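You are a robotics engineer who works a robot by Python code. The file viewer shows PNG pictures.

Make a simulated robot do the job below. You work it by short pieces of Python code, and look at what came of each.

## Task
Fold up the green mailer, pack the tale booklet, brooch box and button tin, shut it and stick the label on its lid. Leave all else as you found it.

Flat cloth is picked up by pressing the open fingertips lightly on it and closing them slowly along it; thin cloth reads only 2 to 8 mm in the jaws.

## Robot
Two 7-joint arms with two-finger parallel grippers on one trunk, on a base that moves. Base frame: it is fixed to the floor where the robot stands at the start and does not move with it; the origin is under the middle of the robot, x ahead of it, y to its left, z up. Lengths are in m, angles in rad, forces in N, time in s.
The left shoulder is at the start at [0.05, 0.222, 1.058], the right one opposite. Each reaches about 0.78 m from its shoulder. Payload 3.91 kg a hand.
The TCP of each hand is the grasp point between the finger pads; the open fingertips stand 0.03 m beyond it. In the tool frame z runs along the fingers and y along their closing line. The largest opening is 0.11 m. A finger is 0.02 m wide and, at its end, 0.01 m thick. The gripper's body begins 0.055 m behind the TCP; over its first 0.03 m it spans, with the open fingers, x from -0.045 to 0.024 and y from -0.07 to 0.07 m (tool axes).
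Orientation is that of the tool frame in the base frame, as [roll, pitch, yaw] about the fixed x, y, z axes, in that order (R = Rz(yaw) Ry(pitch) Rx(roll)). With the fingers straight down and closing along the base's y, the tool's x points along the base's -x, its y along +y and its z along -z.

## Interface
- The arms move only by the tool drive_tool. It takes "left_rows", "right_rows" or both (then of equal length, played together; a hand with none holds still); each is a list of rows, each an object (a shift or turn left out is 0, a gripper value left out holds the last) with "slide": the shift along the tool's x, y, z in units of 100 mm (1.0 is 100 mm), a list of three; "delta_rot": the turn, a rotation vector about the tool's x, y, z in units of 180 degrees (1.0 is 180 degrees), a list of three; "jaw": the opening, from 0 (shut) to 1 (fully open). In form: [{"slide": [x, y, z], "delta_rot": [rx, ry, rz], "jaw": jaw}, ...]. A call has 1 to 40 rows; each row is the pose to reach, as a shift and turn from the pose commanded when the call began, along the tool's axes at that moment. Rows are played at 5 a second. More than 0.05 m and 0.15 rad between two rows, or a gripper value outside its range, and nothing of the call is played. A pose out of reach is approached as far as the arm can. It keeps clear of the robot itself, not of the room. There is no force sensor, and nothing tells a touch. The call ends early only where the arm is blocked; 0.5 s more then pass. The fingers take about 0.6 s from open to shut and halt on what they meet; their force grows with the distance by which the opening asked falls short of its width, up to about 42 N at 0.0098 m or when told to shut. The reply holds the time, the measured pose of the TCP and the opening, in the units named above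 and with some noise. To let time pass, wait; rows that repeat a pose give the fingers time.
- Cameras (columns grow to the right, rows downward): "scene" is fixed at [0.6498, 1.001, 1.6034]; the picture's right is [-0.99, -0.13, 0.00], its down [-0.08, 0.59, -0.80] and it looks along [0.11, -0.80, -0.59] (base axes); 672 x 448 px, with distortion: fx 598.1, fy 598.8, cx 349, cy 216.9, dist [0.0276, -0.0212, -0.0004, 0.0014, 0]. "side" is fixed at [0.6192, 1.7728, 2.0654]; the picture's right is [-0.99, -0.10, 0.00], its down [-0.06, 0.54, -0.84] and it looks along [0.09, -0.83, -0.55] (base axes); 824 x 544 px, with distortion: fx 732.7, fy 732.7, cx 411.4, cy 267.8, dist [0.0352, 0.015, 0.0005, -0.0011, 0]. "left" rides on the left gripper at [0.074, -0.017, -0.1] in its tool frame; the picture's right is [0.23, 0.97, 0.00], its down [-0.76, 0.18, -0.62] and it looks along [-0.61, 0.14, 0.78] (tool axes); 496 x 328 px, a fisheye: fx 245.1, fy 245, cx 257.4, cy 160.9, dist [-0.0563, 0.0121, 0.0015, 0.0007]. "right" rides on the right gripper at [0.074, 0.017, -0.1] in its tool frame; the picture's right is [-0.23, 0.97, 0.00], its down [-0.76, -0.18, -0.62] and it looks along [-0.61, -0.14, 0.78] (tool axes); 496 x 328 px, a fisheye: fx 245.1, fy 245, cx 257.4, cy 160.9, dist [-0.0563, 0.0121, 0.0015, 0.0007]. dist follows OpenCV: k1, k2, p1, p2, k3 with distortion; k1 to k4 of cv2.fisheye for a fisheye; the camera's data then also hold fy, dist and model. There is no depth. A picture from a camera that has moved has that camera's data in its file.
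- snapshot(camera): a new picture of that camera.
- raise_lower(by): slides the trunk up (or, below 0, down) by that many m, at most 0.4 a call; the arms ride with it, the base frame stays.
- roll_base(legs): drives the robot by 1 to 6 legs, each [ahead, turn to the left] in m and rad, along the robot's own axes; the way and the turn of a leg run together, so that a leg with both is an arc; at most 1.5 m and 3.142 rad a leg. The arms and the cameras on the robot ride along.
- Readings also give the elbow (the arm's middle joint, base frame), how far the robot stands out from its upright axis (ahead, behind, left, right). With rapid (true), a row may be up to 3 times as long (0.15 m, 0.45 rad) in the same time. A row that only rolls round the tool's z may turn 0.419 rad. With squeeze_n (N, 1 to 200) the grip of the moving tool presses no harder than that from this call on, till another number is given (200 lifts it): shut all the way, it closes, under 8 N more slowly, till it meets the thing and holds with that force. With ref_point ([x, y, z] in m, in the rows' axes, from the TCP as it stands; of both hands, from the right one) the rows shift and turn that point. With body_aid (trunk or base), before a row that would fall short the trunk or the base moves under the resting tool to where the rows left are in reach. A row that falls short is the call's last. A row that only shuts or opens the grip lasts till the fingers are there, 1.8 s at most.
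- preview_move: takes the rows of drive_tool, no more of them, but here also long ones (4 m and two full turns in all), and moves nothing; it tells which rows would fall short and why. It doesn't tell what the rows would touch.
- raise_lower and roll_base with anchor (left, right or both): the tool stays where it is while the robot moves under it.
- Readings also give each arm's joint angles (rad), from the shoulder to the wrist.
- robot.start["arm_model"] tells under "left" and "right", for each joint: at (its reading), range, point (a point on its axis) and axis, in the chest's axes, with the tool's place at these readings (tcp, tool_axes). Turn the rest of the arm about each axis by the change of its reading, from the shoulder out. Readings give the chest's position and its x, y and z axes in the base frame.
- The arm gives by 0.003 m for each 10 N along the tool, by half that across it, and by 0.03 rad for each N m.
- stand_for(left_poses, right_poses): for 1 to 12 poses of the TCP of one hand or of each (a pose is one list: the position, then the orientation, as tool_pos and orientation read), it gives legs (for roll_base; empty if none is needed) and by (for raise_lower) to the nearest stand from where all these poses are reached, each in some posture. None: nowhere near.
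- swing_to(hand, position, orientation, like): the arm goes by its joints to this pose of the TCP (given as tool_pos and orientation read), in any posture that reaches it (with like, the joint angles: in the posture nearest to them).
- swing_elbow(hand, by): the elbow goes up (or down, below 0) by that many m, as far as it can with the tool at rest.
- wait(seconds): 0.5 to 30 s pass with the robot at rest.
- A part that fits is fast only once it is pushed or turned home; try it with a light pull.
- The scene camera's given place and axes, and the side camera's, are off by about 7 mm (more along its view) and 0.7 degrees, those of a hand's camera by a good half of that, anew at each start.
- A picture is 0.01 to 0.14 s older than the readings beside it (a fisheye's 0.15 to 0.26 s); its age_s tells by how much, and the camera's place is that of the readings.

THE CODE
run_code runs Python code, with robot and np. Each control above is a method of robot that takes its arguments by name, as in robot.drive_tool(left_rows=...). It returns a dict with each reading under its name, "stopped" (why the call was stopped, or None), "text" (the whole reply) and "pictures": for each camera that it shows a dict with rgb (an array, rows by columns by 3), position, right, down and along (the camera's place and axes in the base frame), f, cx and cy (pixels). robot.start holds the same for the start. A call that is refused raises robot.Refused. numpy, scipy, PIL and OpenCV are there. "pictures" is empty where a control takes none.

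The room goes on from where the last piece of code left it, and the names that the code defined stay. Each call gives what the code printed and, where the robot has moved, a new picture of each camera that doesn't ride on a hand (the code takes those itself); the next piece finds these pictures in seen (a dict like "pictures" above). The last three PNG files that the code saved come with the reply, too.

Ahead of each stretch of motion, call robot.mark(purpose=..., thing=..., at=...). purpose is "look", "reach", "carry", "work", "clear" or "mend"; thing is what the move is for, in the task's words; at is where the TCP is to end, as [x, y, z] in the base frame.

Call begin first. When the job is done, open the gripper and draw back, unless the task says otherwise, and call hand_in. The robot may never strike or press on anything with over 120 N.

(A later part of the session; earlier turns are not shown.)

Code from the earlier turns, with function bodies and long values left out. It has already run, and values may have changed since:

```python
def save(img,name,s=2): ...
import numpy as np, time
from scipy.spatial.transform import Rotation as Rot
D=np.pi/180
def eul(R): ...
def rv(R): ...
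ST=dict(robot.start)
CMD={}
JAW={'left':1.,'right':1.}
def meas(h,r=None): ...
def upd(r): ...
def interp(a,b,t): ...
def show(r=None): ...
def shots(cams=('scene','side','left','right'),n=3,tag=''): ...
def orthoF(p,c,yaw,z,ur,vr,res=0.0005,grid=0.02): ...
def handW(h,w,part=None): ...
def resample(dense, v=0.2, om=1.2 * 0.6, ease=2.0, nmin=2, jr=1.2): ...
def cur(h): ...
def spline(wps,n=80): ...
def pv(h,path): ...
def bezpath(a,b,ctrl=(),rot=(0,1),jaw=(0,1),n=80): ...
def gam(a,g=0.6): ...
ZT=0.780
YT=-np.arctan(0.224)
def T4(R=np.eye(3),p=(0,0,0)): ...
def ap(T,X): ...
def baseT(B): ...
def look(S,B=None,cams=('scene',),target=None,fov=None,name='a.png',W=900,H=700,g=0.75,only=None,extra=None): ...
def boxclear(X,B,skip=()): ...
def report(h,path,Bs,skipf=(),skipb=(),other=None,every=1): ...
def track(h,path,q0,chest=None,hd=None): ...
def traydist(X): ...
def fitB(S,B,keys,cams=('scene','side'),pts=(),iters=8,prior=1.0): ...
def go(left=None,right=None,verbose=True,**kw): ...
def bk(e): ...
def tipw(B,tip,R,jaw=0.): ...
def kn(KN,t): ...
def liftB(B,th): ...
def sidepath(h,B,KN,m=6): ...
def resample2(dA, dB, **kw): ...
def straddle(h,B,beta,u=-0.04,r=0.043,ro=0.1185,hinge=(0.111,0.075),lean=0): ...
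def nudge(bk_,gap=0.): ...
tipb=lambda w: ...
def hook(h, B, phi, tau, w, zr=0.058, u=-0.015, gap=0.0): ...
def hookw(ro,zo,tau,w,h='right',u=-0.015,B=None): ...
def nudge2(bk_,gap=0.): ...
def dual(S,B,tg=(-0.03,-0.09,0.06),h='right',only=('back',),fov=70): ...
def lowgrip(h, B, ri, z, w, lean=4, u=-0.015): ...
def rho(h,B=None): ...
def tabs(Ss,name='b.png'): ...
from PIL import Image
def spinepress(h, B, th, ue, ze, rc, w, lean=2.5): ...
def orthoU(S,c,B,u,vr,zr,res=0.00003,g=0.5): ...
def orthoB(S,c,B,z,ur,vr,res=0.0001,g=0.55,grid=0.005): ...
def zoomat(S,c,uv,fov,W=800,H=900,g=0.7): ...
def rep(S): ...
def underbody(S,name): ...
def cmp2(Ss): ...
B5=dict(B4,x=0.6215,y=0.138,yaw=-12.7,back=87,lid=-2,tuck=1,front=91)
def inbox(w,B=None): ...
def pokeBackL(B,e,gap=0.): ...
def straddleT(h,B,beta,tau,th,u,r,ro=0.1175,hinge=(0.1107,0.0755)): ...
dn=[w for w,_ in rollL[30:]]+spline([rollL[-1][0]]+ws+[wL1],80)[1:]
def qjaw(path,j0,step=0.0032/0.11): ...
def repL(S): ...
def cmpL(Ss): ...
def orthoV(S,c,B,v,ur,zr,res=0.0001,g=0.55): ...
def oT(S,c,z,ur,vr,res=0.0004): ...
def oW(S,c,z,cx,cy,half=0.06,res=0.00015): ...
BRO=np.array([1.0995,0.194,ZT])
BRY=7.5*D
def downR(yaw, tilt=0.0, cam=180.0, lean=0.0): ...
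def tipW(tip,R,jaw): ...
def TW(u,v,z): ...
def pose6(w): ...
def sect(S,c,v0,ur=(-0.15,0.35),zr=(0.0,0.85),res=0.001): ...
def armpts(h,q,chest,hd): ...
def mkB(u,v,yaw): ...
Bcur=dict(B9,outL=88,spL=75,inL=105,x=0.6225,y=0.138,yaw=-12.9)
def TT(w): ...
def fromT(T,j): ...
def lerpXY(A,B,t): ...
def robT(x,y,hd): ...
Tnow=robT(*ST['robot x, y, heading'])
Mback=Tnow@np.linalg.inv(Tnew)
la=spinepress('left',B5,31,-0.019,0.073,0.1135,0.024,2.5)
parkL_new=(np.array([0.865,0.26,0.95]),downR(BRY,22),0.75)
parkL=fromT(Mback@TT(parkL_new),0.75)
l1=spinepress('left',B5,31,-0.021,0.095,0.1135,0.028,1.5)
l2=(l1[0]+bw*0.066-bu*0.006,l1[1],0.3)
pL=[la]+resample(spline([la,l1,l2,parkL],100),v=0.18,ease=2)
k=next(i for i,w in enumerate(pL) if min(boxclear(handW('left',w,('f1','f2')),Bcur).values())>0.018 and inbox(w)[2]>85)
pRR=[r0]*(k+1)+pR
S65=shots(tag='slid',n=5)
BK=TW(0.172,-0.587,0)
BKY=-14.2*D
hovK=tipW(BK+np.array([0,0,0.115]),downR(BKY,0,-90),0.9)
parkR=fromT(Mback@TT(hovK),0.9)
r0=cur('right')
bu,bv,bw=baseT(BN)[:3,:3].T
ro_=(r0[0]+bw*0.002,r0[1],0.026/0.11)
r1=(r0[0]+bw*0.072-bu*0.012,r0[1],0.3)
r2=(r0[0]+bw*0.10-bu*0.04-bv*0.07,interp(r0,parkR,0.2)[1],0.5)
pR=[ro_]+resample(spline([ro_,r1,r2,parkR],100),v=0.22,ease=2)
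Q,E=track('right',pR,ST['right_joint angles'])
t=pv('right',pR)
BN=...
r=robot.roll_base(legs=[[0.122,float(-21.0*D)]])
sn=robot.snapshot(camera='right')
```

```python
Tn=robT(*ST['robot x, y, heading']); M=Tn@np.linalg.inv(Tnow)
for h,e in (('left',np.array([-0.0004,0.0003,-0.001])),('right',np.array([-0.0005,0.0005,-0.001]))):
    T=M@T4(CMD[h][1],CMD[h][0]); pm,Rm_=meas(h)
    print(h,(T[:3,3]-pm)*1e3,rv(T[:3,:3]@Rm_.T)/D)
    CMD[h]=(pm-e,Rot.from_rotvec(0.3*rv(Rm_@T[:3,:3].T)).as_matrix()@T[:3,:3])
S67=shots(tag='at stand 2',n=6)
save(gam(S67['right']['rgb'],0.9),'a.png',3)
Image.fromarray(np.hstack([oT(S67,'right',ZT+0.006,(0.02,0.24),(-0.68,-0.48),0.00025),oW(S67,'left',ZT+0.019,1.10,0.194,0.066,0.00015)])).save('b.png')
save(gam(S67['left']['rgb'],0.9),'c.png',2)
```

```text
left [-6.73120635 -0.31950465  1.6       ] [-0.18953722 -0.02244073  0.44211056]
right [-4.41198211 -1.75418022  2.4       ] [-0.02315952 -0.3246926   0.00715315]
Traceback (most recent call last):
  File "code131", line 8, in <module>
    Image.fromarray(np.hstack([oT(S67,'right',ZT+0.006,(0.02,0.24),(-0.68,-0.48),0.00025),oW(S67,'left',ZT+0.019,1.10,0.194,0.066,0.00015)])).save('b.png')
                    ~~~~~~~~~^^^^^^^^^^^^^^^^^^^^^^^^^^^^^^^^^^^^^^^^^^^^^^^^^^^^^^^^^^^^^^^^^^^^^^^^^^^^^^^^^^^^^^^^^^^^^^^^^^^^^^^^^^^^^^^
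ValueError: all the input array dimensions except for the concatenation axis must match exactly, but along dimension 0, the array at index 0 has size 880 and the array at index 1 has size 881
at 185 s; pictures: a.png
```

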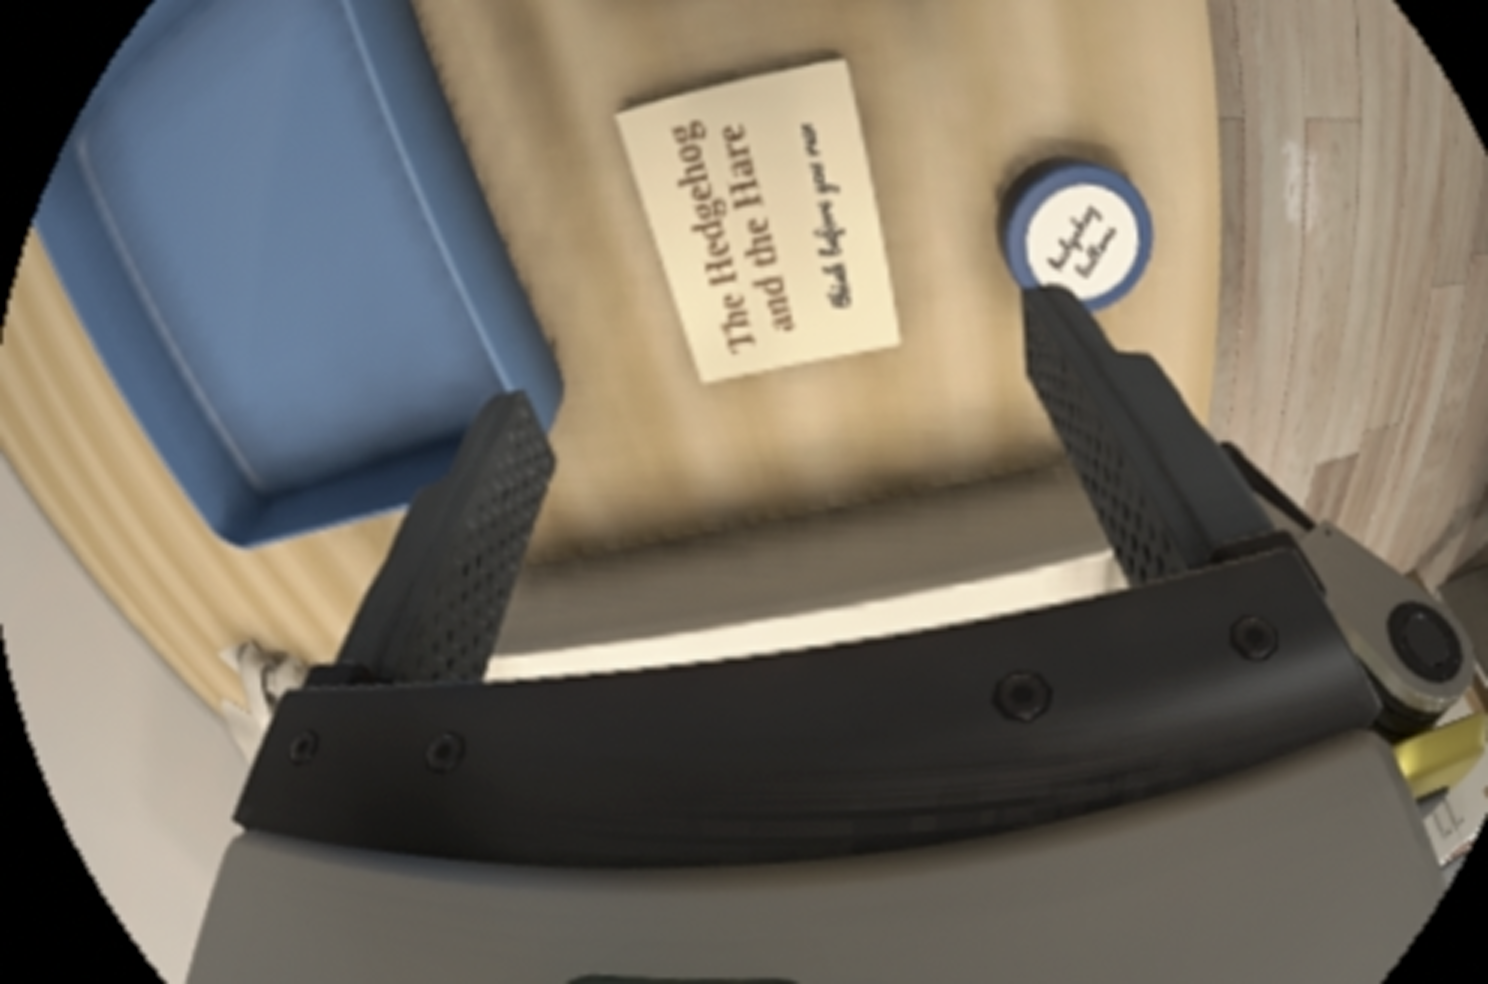

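```python
import inspect
a=oT(S67,'right',ZT+0.006,(0.09,0.25),(-0.67,-0.51),0.0002)
b=oT(S67,'right',ZT+0.02,(0.0,0.14),(-0.63,-0.49),0.0002)
c=oW(S67,'left',ZT+0.019,BRO[0],BRO[1],0.07,0.0002)
for im,n in((a,'a.png'),(b,'b.png'),(c,'c.png')):
    print(type(im), getattr(im,'shape',None))
    Image.fromarray(im).save(n)
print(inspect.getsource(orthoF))
```

```text
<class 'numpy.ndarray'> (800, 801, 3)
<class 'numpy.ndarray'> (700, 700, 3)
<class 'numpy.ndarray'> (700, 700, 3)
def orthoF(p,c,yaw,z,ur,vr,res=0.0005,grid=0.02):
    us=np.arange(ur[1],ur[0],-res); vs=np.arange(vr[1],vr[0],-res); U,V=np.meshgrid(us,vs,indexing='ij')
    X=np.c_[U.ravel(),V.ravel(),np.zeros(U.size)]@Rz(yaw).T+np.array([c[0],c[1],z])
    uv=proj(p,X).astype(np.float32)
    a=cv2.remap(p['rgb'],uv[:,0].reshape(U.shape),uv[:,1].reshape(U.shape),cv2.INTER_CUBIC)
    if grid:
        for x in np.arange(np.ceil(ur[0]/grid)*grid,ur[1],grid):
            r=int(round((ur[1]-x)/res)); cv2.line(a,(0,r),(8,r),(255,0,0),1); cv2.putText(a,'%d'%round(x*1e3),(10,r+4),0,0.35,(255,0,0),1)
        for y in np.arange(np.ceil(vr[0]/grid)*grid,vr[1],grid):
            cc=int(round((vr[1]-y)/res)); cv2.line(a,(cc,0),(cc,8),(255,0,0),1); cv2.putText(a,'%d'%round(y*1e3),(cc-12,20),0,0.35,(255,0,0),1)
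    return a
at 185 s; pictures: a.png, b.png, c.png
```

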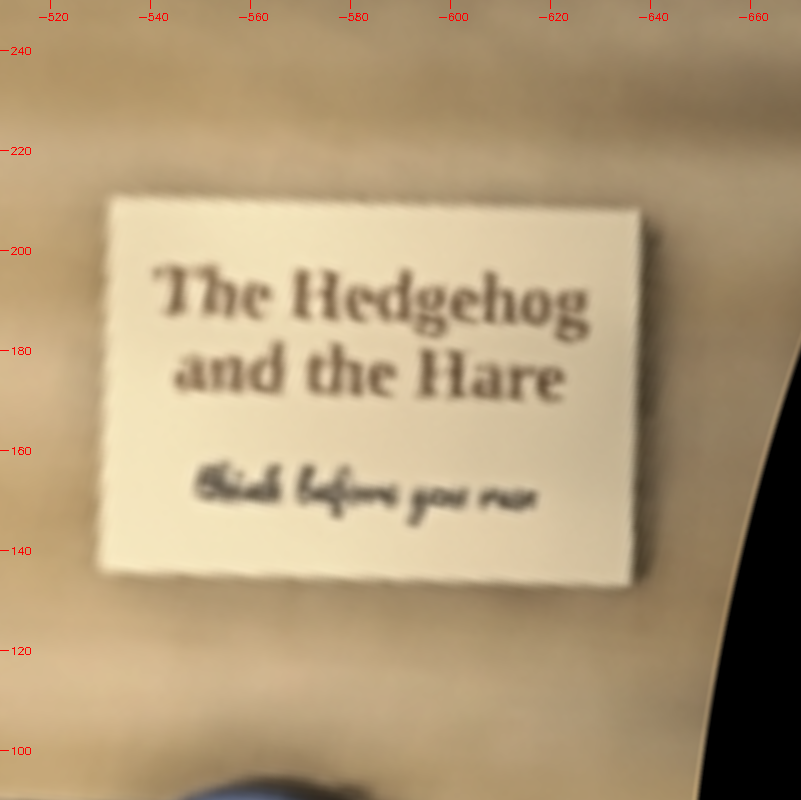

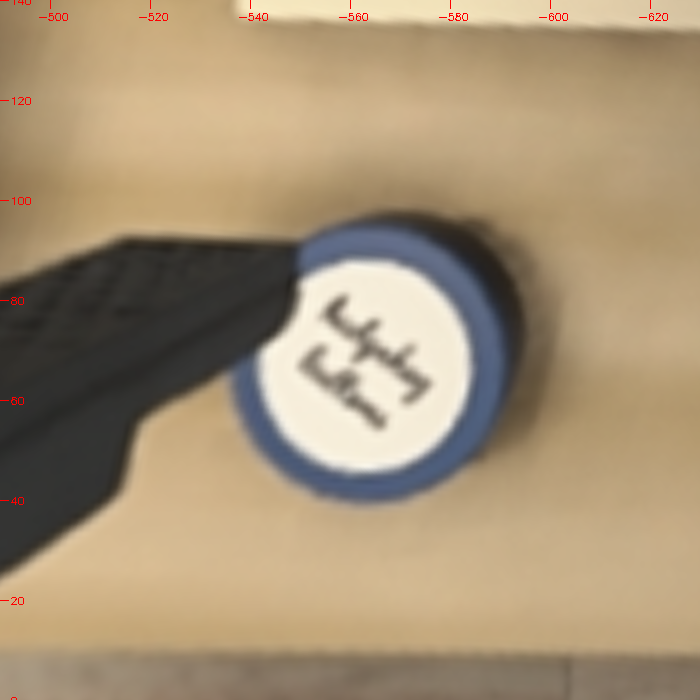

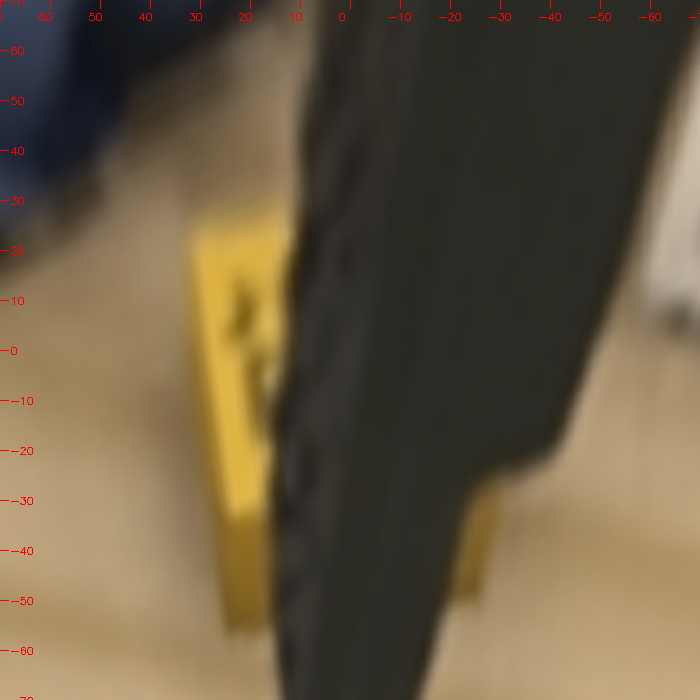

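```python
save(S67['scene']['rgb'],'a.png',2)
save(S67['right']['rgb'],'b.png',2)
save(S67['left']['rgb'],'c.png',2)
print(BN); show()
```

```text
{'x': np.float64(0.7610911476550286), 'y': np.float64(-0.0564154845181754), 'yaw': np.float64(-19.18900190555683), 'z': 0.7815, 'front': np.float64(90.43201550411976), 'back': np.float64(87.58316851523612), 'lid': np.float64(-0.45313345991131226), 'ebL': 90, 'ebR': 90, 'efR': 90, 'outR': np.float64(92.3475790207134), 'spR': 80, 'inR': 100, 'efL': 90, 'duL': np.float64(-0.03881083081651332), 'tuck': 1, 'outL': np.float64(89.60188875516731), 'spL': 75, 'inL': 105}
left [0.8643 0.2581 0.9484] err mm [-0.4  0.3 -1. ] deg [ 0.1  0.  -0.3] grip 0.082 q [ 0.92  1.69 -1.18  2.16  1.14 -1.13  1.1 ]
right [ 0.5883 -0.6108  0.9226] err mm [-0.5  0.5 -1. ] deg [ 0.   0.2 -0. ] grip 0.0995 q [ 1.36  1.34 -1.53  1.54  1.53 -1.41 -1.49]
t 184.5 base [0.3695, -0.0231, -0.372] chest [0.3707, -0.0223, 1.18] stopped None
at 185 s; pictures: a.png, b.png, c.png
```

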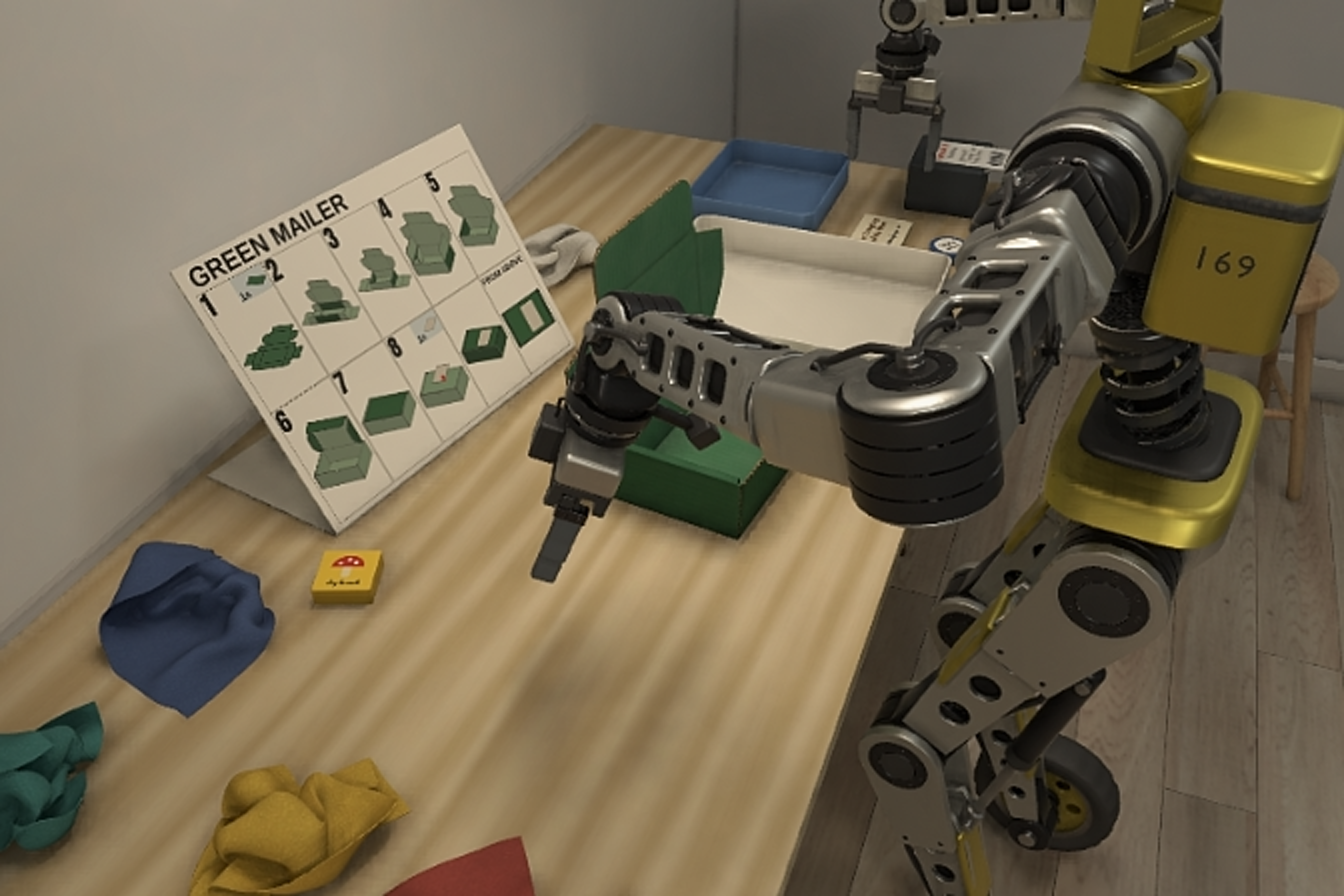

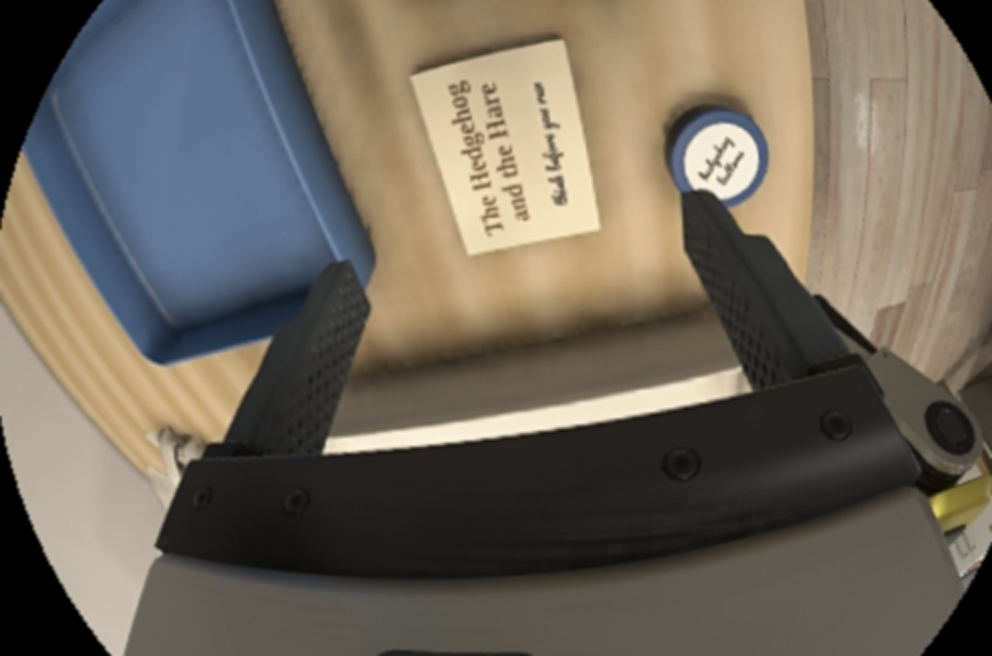

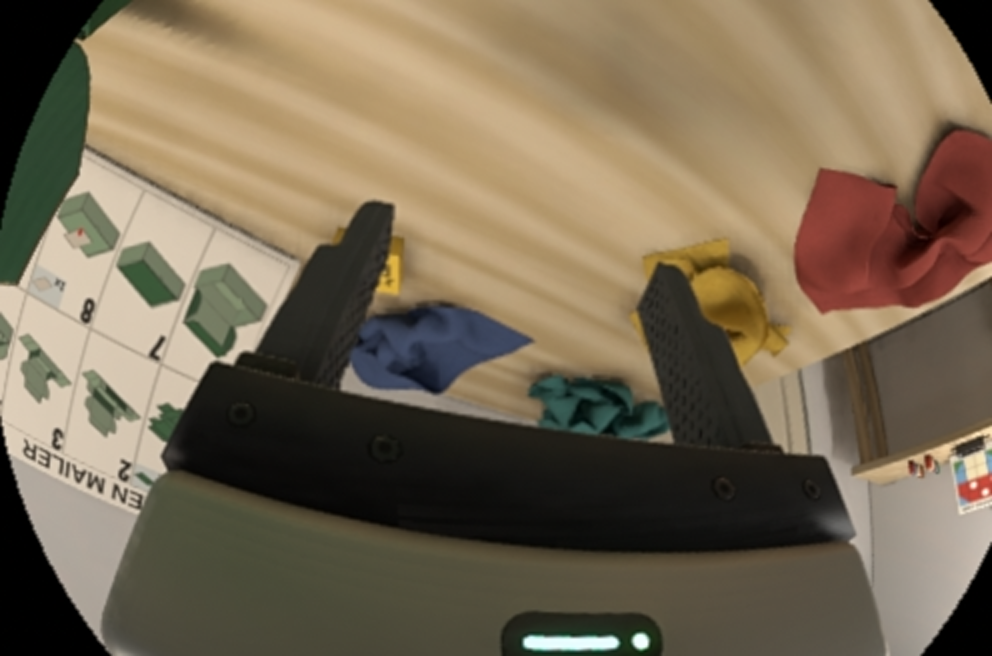

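```python
BK=TW(0.172,-0.584,0); print(BK,BKY, YT)
BKYr=BKY if abs(BKY)<1 else BKY*D
BRYr=BRY if abs(BRY)<1 else BRY*D
Rk=downR(BKYr,0,-90)
gK=tipW([BK[0],BK[1],0.7828],Rk,0.9)
print(gK[0], eul(Rk))
BY=BN['yaw']*D
for nm,h,tip,R,j in (('book','right',[0.005,-0.042,0.004],downR(BY,0,180),0.78),('book1','right',[-0.008,-0.028,0.004],downR(BY,0,-90),0.78),('brooch','left',[0.017,0.036,0.012],downR(BY,22,180),0.62),('tin','right',[0.01,-0.042,0.015],downR(BY,0,180),0.62)):
    w=tipw(BN,tip,R,j); print(nm,w[0]); report(h,[w],BN,skipf=('base',))
    Q,E=track(h,[w],ST[h+'_joint angles']); print(Q.round(2),E)
```

```text
[ 0.5921881  -0.60747421  0.78      ] -0.24783675378319478 -0.22036242435665723
[ 0.5921881  -0.60747421  0.8128    ] [-3.14159265  0.         -1.81863308]
book [ 0.75200856 -0.09772537  0.8155    ]
 0 fing inR 4 body spR 17 table 5 tray 61 wr 0.47
[[ 0.94  0.02 -1.39  1.4   0.93 -1.6   1.28]] [0.00017847]
book1 [ 0.74433244 -0.08023031  0.8155    ]
 0 fing front 6 body front 19 table 5 tray 79 wr 0.47
[[ 1.11 -0.01 -1.62  1.4   1.12 -1.46 -0.16]] [0.0001073]
brooch [ 0.77836549 -0.02430948  0.82131552]
 0 fing inL 22 body inL 15 table 9 tray 142 wr 0.33
[[ 0.84  0.77 -1.43  2.1   0.55 -1.42  1.39]] [0.0000842]
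tin [ 0.75673076 -0.0993688   0.8265    ]
 0 fing inR 13 body lid 22 table 16 tray 68 wr 0.47
[[ 0.98  0.02 -1.4   1.4   0.96 -1.61  1.28]] [0.00017789]
at 185 s; pictures: none, as the robot has not moved
```

```python
def clr(h,w,B):
    F=handW(h,w,('f1','f2')); Bd=handW(h,w,('body',))
    a=boxclear(F,B); b=boxclear(Bd,B)
    print('  F',{k:int(v*1e3) for k,v in a.items() if v<0.03},'B',{k:int(v*1e3) for k,v in b.items() if v<0.03})
for nm,h,tip,R,j in (('book1','right',[-0.002,-0.033,0.004],downR(BY,0,-90),0.76),('brooch','left',[0.010,0.056,0.012],downR(BY,22,180),0.60),('brooch','left',[0.010,0.060,0.012],downR(BY,22,180),0.60),('tin','right',[-0.002,-0.036,0.015],downR(BY,0,-90),0.62)):
    w=tipw(BN,tip,R,j); print(nm,w[0]); clr(h,w,BN)
print([ (j['range']) for j in robot.start['arm_model']['right']['joints']] if 'joints' in robot.start['arm_model']['right'] else robot.start['arm_model']['right'].keys())
```

```text
book1 [ 0.74835565 -0.08692462  0.8155    ]
  F {'base': 2, 'front': 13, 'back': 19, 'lid': 20} B {'front': 21, 'back': 25, 'lid': 18}
brooch [ 0.77832813 -0.0031199   0.82131552]
  F {'base': 6, 'efL': 6, 'ebL': 6, 'outL': 10, 'spL': 5, 'inL': 3} B {'front': 29, 'efL': 16, 'outL': 11, 'spL': 8, 'inL': 9}
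brooch [0.77964287 0.00065786 0.82131552]
  F {'base': 6, 'efL': 2, 'ebL': 3, 'outL': 6, 'spL': 1, 'inL': 0} B {'front': 29, 'efL': 16, 'outL': 11, 'spL': 8, 'inL': 9}
tin [ 0.7473696  -0.08975794  0.8265    ]
  F {'base': 13, 'front': 20, 'back': 27, 'lid': 28} B {'lid': 18}
dict_keys(['at', 'range', 'point', 'axis', 'slides', 'tcp', 'tool_axes'])
at 185 s; pictures: none, as the robot has not moved
```

```python
robot.mark(purpose='reach',thing='tale booklet',at=[float(x) for x in gK[0]])
a=cur('right')
pth=resample(bezpath(a,gK,[gK[0]+[0,0,0.05]],rot=(0,0.6)),v=0.14)
print(len(pth)); pv('right',pth)
r=go(right=pth)
S68=shots(('right',),2,'at booklet')
save(S68['right']['rgb'],'a.png',2)
```

```text
6
preview: every row is in reach
left [0.8646 0.2572 0.9482] err mm [-0.1 -0.6 -1.2] deg [ 0.   0.  -0.4] grip 0.082 q [ 0.92  1.69 -1.18  2.15  1.14 -1.13  1.1 ]
right [ 0.5917 -0.6058  0.8143] err mm [-0.5  1.7  1.5] deg [ 0.   0.3 -0.1] grip 0.0995 q [ 1.14  1.22 -1.59  1.39  1.49 -1.13 -1.5 ]
t 186.6 base [0.37, -0.0232, -0.372] chest [0.371, -0.0222, 1.18] stopped None
at 187 s; pictures: scene, side, a.png
```

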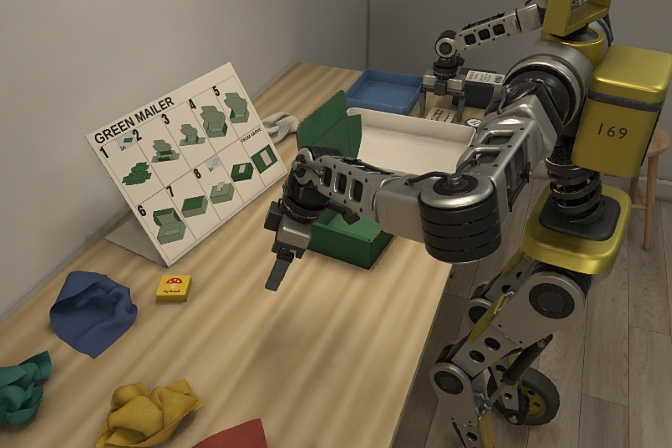

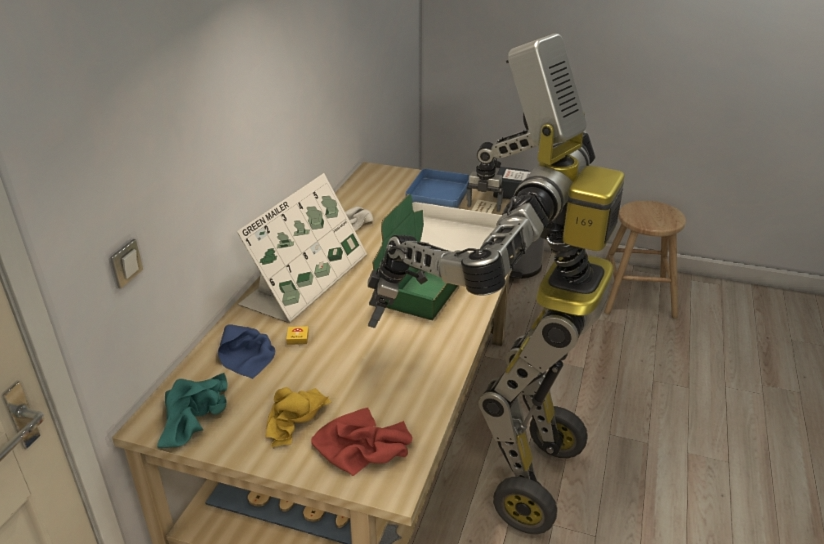

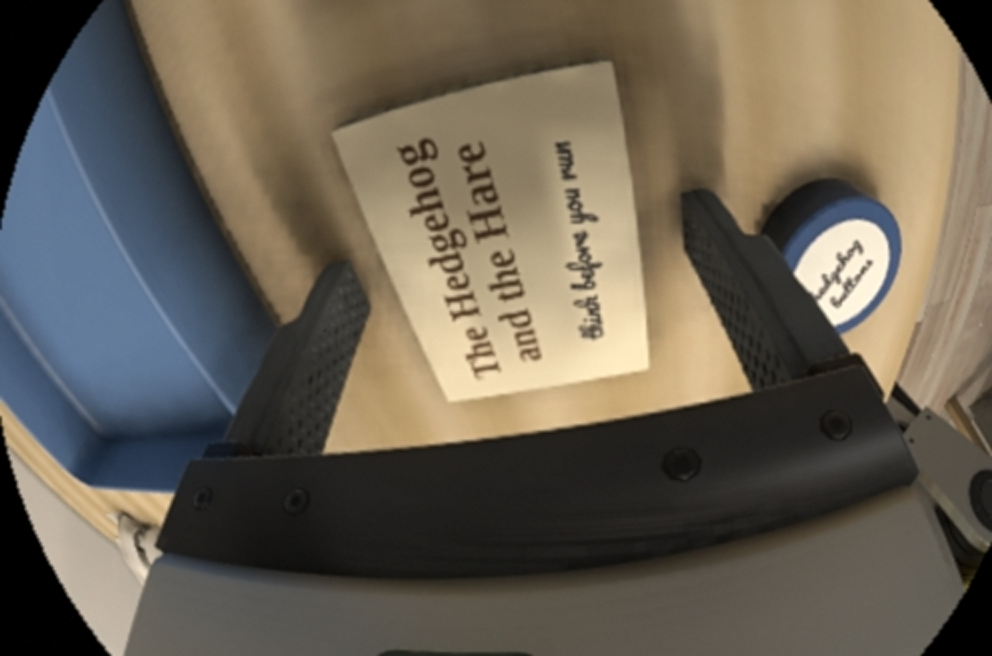

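```python
zs=[]
for i in range(5):
    r=robot.snapshot(camera='right'); 
    if 'right_tool_pos' in r: zs.append(r['right_tool_pos'])
print(np.array(zs), np.mean(zs,0)-CMD['right'][0])
S68=shots(('right',),2,'at booklet')
Image.fromarray(oT(S68,'right',ZT+0.006,(0.09,0.25),(-0.67,-0.51),0.0002)).save('a.png')
```

```text
numpy/_core/fromnumeric.py:3860: RuntimeWarning: Mean of empty slice.
  return _methods._mean(a, axis=axis, dtype=dtype,
numpy/_core/_methods.py:144: RuntimeWarning: invalid value encountered in scalar divide
  ret = ret.dtype.type(ret / rcount)
[] [nan nan nan]
at 187 s; pictures: a.png
```

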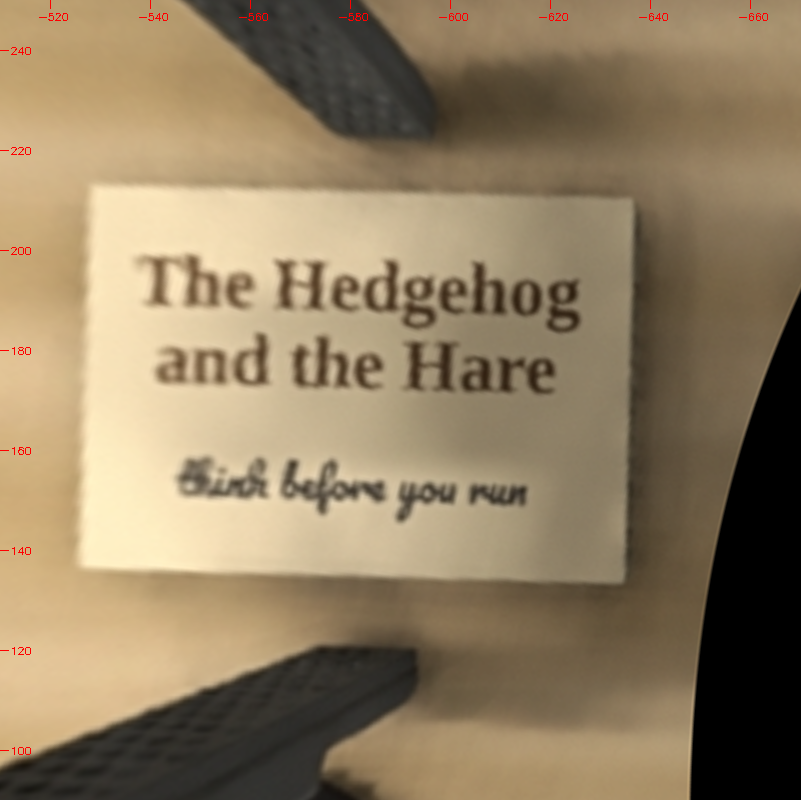

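```python
def campose(h,n=6):
    off=np.array([0.074,-0.017 if h=='left' else 0.017,-0.1])
    P_=[]
    for i in range(n):
        p=robot.snapshot(camera=h)['pictures'][h]; P_.append(np.array(p['position'])-CMD[h][1]@off)
    P_=np.array(P_); return P_.mean(0),P_.std(0)
m,s=campose('right'); print(m,s,(m-CMD['right'][0])*1e3)
m,s=campose('left'); print(m,s,(m-CMD['left'][0])*1e3)
p=S67['right']; print(np.array(p['position'])-S67['cmd']['right'][1]@np.array([0.074,0.017,-0.1])-S67['cmd']['right'][0])
```

```text
[ 0.59283332 -0.60713127  0.8134    ] [0. 0. 0.] [0.6452169  0.34294095 0.6       ]
[0.86581654 0.25830066 0.94862076] [0. 0. 0.] [ 1.11654149  0.50065917 -0.77924261]
[-0.00031766  0.00077108  0.00054943]
at 187 s; pictures: none, as the robot has not moved
```

```python
a=cur('right'); p=a[0]+[0,0,-0.0018]
robot.mark(purpose='reach',thing='tale booklet',at=[float(x) for x in p])
r=go(right=[(p,a[1],0.85),(p,a[1],0.0)],squeeze_n=18)
print(campose('right',1)[0]-CMD['right'][0])
S69=shots(('right',),2,'booklet gripped')
save(S69['right']['rgb'],'a.png',2)
```

```text
left [0.8646 0.2572 0.9482] err mm [-0.1 -0.6 -1.2] deg [ 0.   0.  -0.4] grip 0.082 q [ 0.92  1.69 -1.18  2.15  1.14 -1.13  1.1 ]
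right [ 0.5913 -0.6065  0.8115] err mm [-0.9  1.   0.5] deg [-0.   0.2 -0.1] grip 0.0734 q [ 1.14  1.22 -1.59  1.39  1.49 -1.13 -1.5 ]
t 188.7 base [0.37, -0.0232, -0.372] chest [0.3709, -0.0222, 1.1801] stopped None
[0.00074522 0.00024294 0.0011    ]
at 189 s; pictures: scene, side, a.png
```

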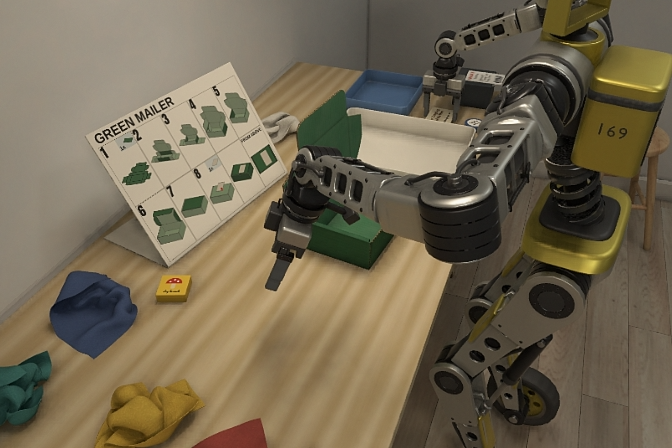

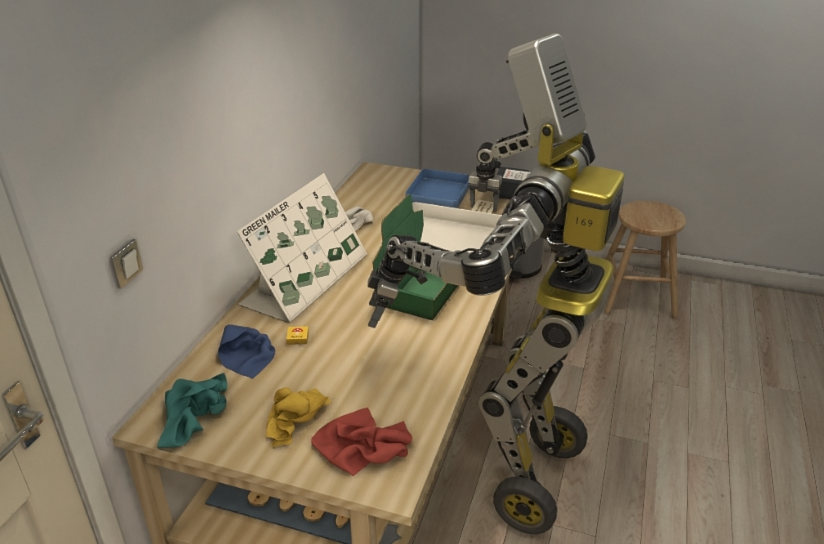

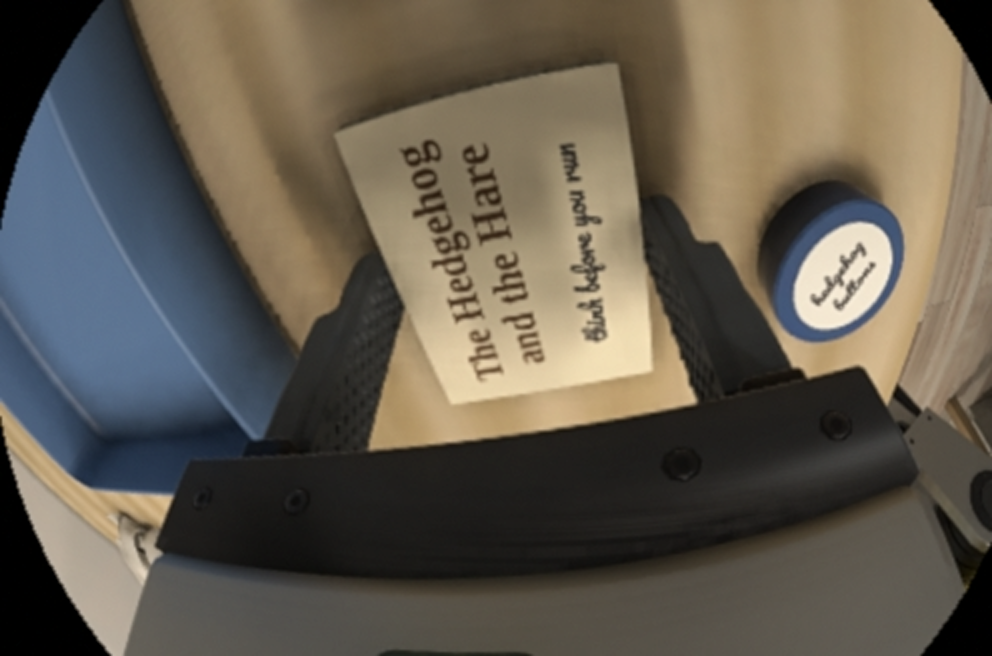

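```python
JAW['right']=0.0
a=cur('right'); Rb=downR(BY,0,-90)
pK=tipw(BN,[-0.002,-0.038,0.0045],Rb,0.)
hK=(pK[0]+[0,0,0.098],Rb,0.)
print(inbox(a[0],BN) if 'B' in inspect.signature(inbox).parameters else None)
dn=bezpath(a,hK,[a[0]+[0,0,0.13],a[0]+[0,0,0.16],ap(baseT(BN),[-0.01,-0.25,0.19])[0],hK[0]+[0,0,0.05]],rot=(0.2,0.9))
pth=resample(dn,v=0.22)
print(len(pth)); pv('right',pth)
def objpts(w,sx,sy,z0,z1):
    g=np.array([[x,y,z] for x in np.linspace(-sx,sx,9) for y in np.linspace(-sy,sy,9) for z in (z0,z1)]); return g@w[1].T+w[0]
for i,w in enumerate(pth):
    X=objpts(w,0.054,0.038,0.022,0.03); H=handW('right',(w[0],w[1],0.67))
    c=boxclear(X,BN); k=min(c,key=c.get); c2=boxclear(H,BN); k2=min(c2,key=c2.get)
    print(i,w[0].round(3),'obj',k,int(c[k]*1e3),'tray',int(traydist(X).min()*1e3),'hand',k2,int(c2[k2]*1e3))
Q,E=track('right',pth,ST['right_joint angles']); print(Q[::3].round(2),E.max())
```

```text
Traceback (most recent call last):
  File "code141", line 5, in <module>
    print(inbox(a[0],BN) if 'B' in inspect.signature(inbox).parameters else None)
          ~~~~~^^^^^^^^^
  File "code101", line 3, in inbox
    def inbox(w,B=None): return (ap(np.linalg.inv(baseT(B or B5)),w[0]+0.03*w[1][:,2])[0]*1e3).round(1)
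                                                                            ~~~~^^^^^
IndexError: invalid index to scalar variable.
at 189 s; pictures: none, as the robot has not moved
```

```python
print(inbox(a,BN))
dn=bezpath(a,hK,[a[0]+[0,0,0.13],a[0]+[0,0,0.16],ap(baseT(BN),[-0.01,-0.25,0.19])[0],hK[0]+[0,0,0.05]],rot=(0.2,0.9))
pth=resample(dn,v=0.22)
print(len(pth)); pv('right',pth)
def objpts(w,sx,sy,z0,z1):
    g=np.array([[x,y,z] for x in np.linspace(-sx,sx,9) for y in np.linspace(-sy,sy,9) for z in (z0,z1)]); return g@w[1].T+w[0]
def chk(h,pth,B,sx,sy,z0,z1,j,every=1):
  for i,w in list(enumerate(pth))[::every]:
    X=objpts(w,sx,sy,z0,z1); H=handW(h,(w[0],w[1],j))
    c=boxclear(X,B); k=min(c,key=c.get); c2=boxclear(H,B); k2=min(c2,key=c2.get)
    print(i,w[0].round(3),'obj',k,int(c[k]*1e3),'tray',int(traydist(X).min()*1e3),'hand',k2,int(c2[k2]*1e3),'tray',int(traydist(H).min()*1e3))
chk('right',pth,BN,0.054,0.038,0.022,0.03,0.67)
Q,E=track('right',pth,ST['right_joint angles']); print(Q[::3].round(2),E.max())
```

```text
[  21.6 -576.    -0.5]
17
preview: every row is in reach
0 [ 0.592 -0.607  0.822] obj duR 371 tray 58 hand duR 363 tray 76
1 [ 0.592 -0.606  0.854] obj duR 361 tray 57 hand duR 362 tray 94
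2 [ 0.595 -0.595  0.895] obj duR 343 tray 50 hand duR 351 tray 92
3 [ 0.603 -0.566  0.924] obj duR 311 tray 52 hand duR 322 tray 77
4 [ 0.613 -0.528  0.941] obj duR 272 tray 65 hand duR 284 tray 68
5 [ 0.624 -0.488  0.95 ] obj duR 231 tray 75 hand duR 245 tray 75
6 [ 0.635 -0.447  0.956] obj duR 190 tray 80 hand duR 206 tray 80
7 [ 0.647 -0.406  0.959] obj duR 149 tray 83 hand duR 168 tray 83
8 [ 0.659 -0.365  0.961] obj duR 109 tray 85 hand duR 132 tray 85
9 [ 0.671 -0.323  0.961] obj duR 72 tray 85 hand duR 100 tray 85
10 [ 0.683 -0.282  0.96 ] obj duR 45 tray 85 hand duR 66 tray 85
11 [ 0.696 -0.242  0.958] obj duR 42 tray 83 hand duR 34 tray 83
12 [ 0.709 -0.201  0.955] obj duR 42 tray 79 hand duR 30 tray 79
13 [ 0.722 -0.161  0.949] obj duR 42 tray 74 hand tuck 25 tray 83
14 [ 0.736 -0.121  0.939] obj duR 42 tray 73 hand lid 25 tray 101
15 [ 0.745 -0.095  0.924] obj spR 40 tray 80 hand lid 23 tray 116
16 [ 0.747 -0.092  0.914] obj spR 32 tray 77 hand lid 23 tray 116
[[ 1.15  1.23 -1.58  1.41  1.49 -1.15 -1.5 ]
 [ 1.33  1.32 -1.5   1.68  1.49 -1.42 -1.32]
 [ 1.39  1.17 -1.47  1.96  1.48 -1.53 -0.88]
 [ 1.41  0.84 -1.48  2.03  1.46 -1.59 -0.46]
 [ 1.41  0.43 -1.51  1.89  1.43 -1.61 -0.18]
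 [ 1.36  0.06 -1.56  1.58  1.36 -1.57 -0.08]] 1.3735805053827267e-05
at 189 s; pictures: scene, side
```

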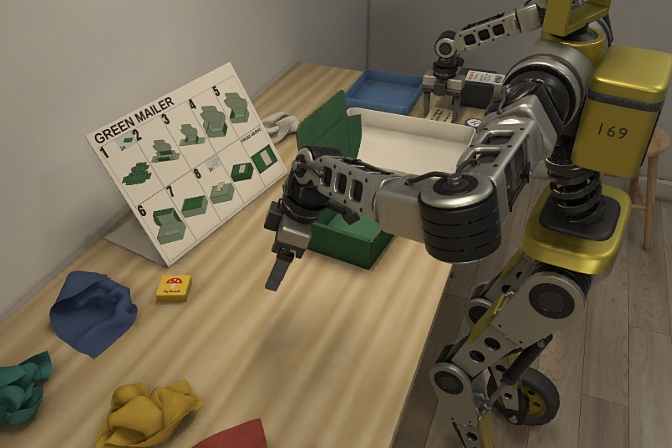

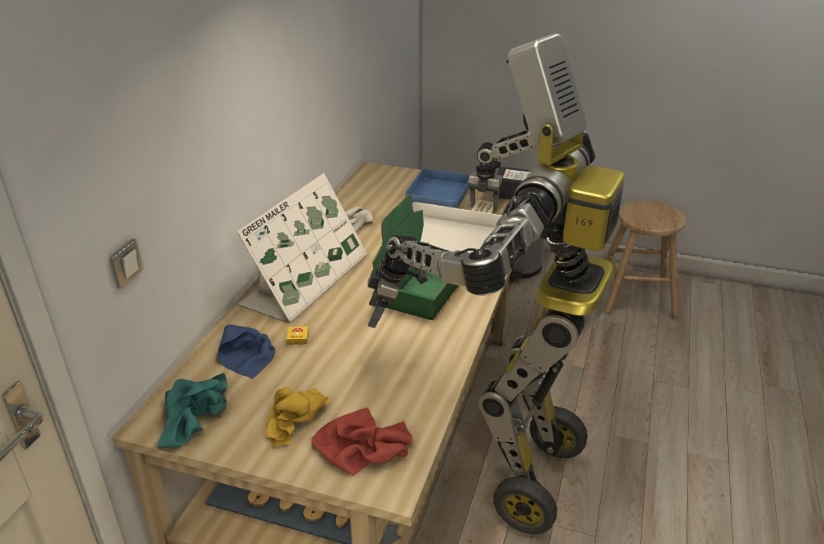

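```python
robot.mark(purpose='carry',thing='tale booklet',at=[float(x) for x in pK[0]])
r=go(right=pth)
S70=shots(('right','scene','side'),2,'booklet above box')
save(S70['right']['rgb'],'a.png',2)
look(S70,BN,('right',),target=ap(baseT(BN),[0,0,0.03])[0],fov=100,name='b.png')
```

```text
left [0.8647 0.2572 0.9481] err mm [ 0.  -0.6 -1.3] deg [ 0.   0.  -0.4] grip 0.082 q [ 0.92  1.69 -1.18  2.15  1.14 -1.13  1.11]
right [ 0.7477 -0.0927  0.9147] err mm [ 1.  -1.1  0.7] deg [-0.1  0.4  0.2] grip 0.0734 q [ 1.37  0.04 -1.6   1.55  1.37 -1.54 -0.09]
t 192.6 base [0.3699, -0.0232, -0.372] chest [0.371, -0.0222, 1.1801] stopped None
at 193 s; pictures: scene, side, a.png, b.png
```

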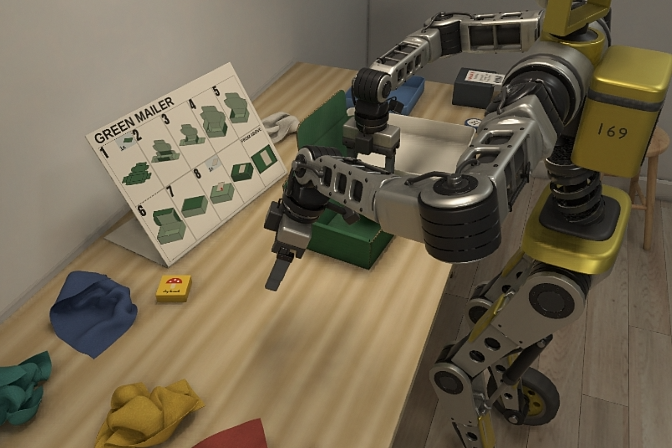

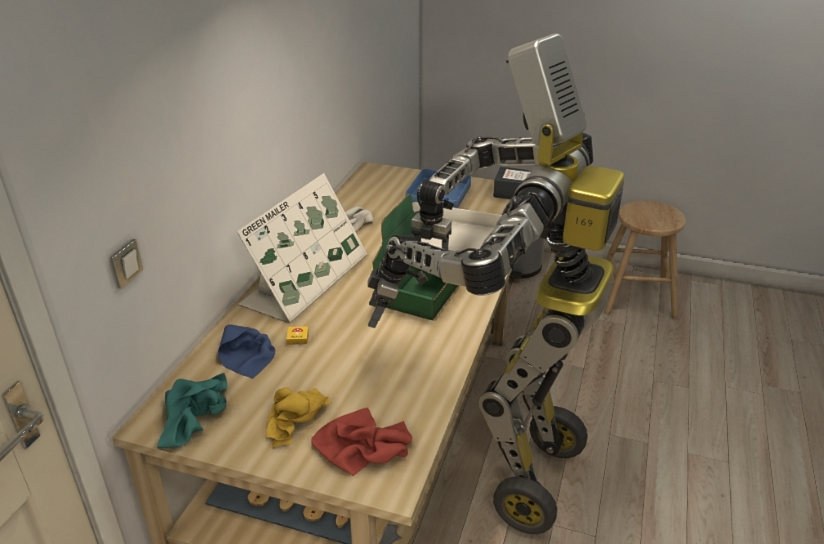

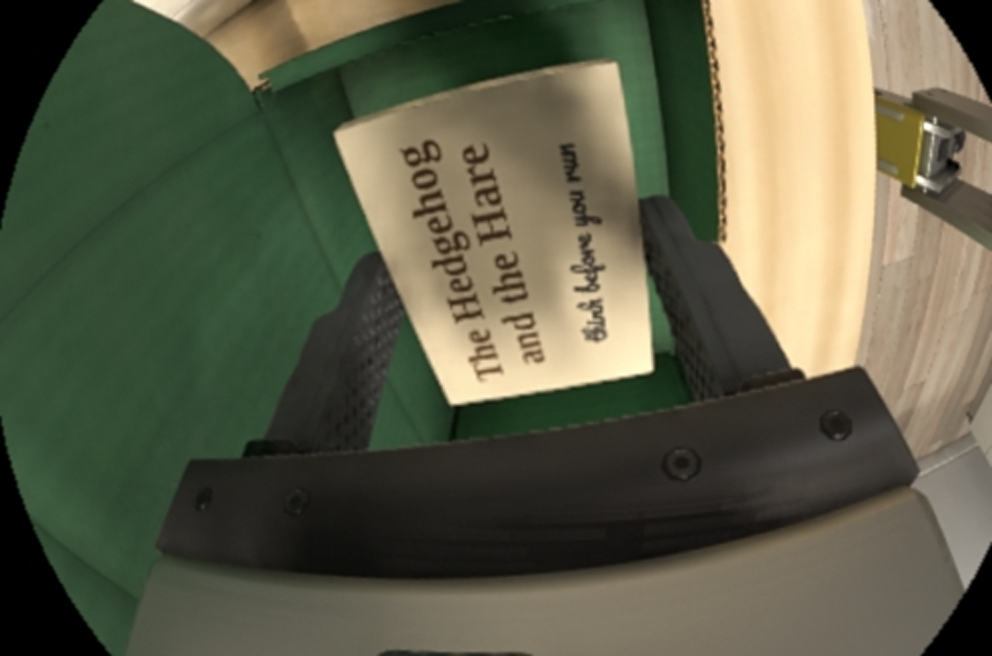

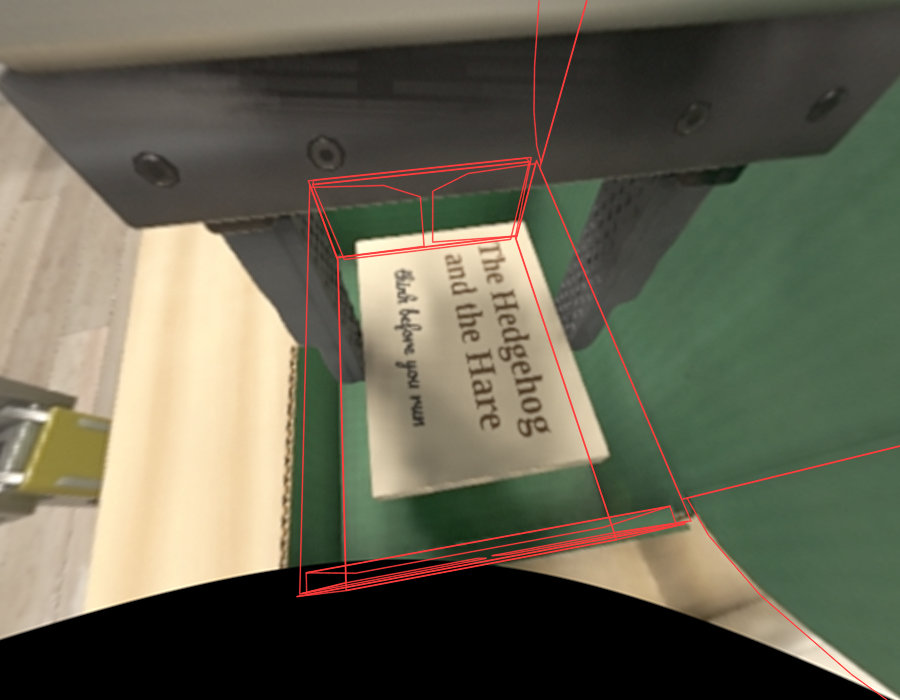

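```python
a=cur('right'); pK=(np.r_[pK[0][:2],0.8145],pK[1],0.)
pth=resample(spline([a,pK]),v=0.11)
robot.mark(purpose='carry',thing='tale booklet',at=[float(x) for x in pK[0]])
r=go(right=pth)
robot.mark(purpose='clear',thing='tale booklet',at=[float(x) for x in pK[0]])
r=go(right=[(pK[0],pK[1],0.76)])
S71=shots(('right',),2,'booklet released')
save(S71['right']['rgb'],'a.png',2)
```

```text
left [0.8646 0.2573 0.9483] err mm [-0.1 -0.5 -1.1] deg [ 0.1 -0.1 -0.3] grip 0.082 q [ 0.92  1.69 -1.18  2.15  1.14 -1.13  1.11]
right [ 0.7474 -0.0921  0.8151] err mm [ 0.7 -0.5  0.6] deg [-0.1  0.4  0.2] grip 0.0734 q [ 1.2   0.01 -1.71  1.4   1.22 -1.38 -0.16]
t 194.3 base [0.37, -0.0232, -0.372] chest [0.3709, -0.0222, 1.1801] stopped None
left [0.8646 0.2572 0.9481] err mm [-0.1 -0.6 -1.3] deg [ 0.1  0.  -0.3] grip 0.082 q [ 0.92  1.69 -1.18  2.15  1.14 -1.13  1.1 ]
right [ 0.7474 -0.0921  0.8151] err mm [ 0.7 -0.5  0.6] deg [-0.3  0.3 -0.4] grip 0.0831 q [ 1.2   0.01 -1.71  1.4   1.22 -1.38 -0.15]
t 194.9 base [0.37, -0.0232, -0.372] chest [0.371, -0.0222, 1.18] stopped None
at 195 s; pictures: scene, side, a.png
```

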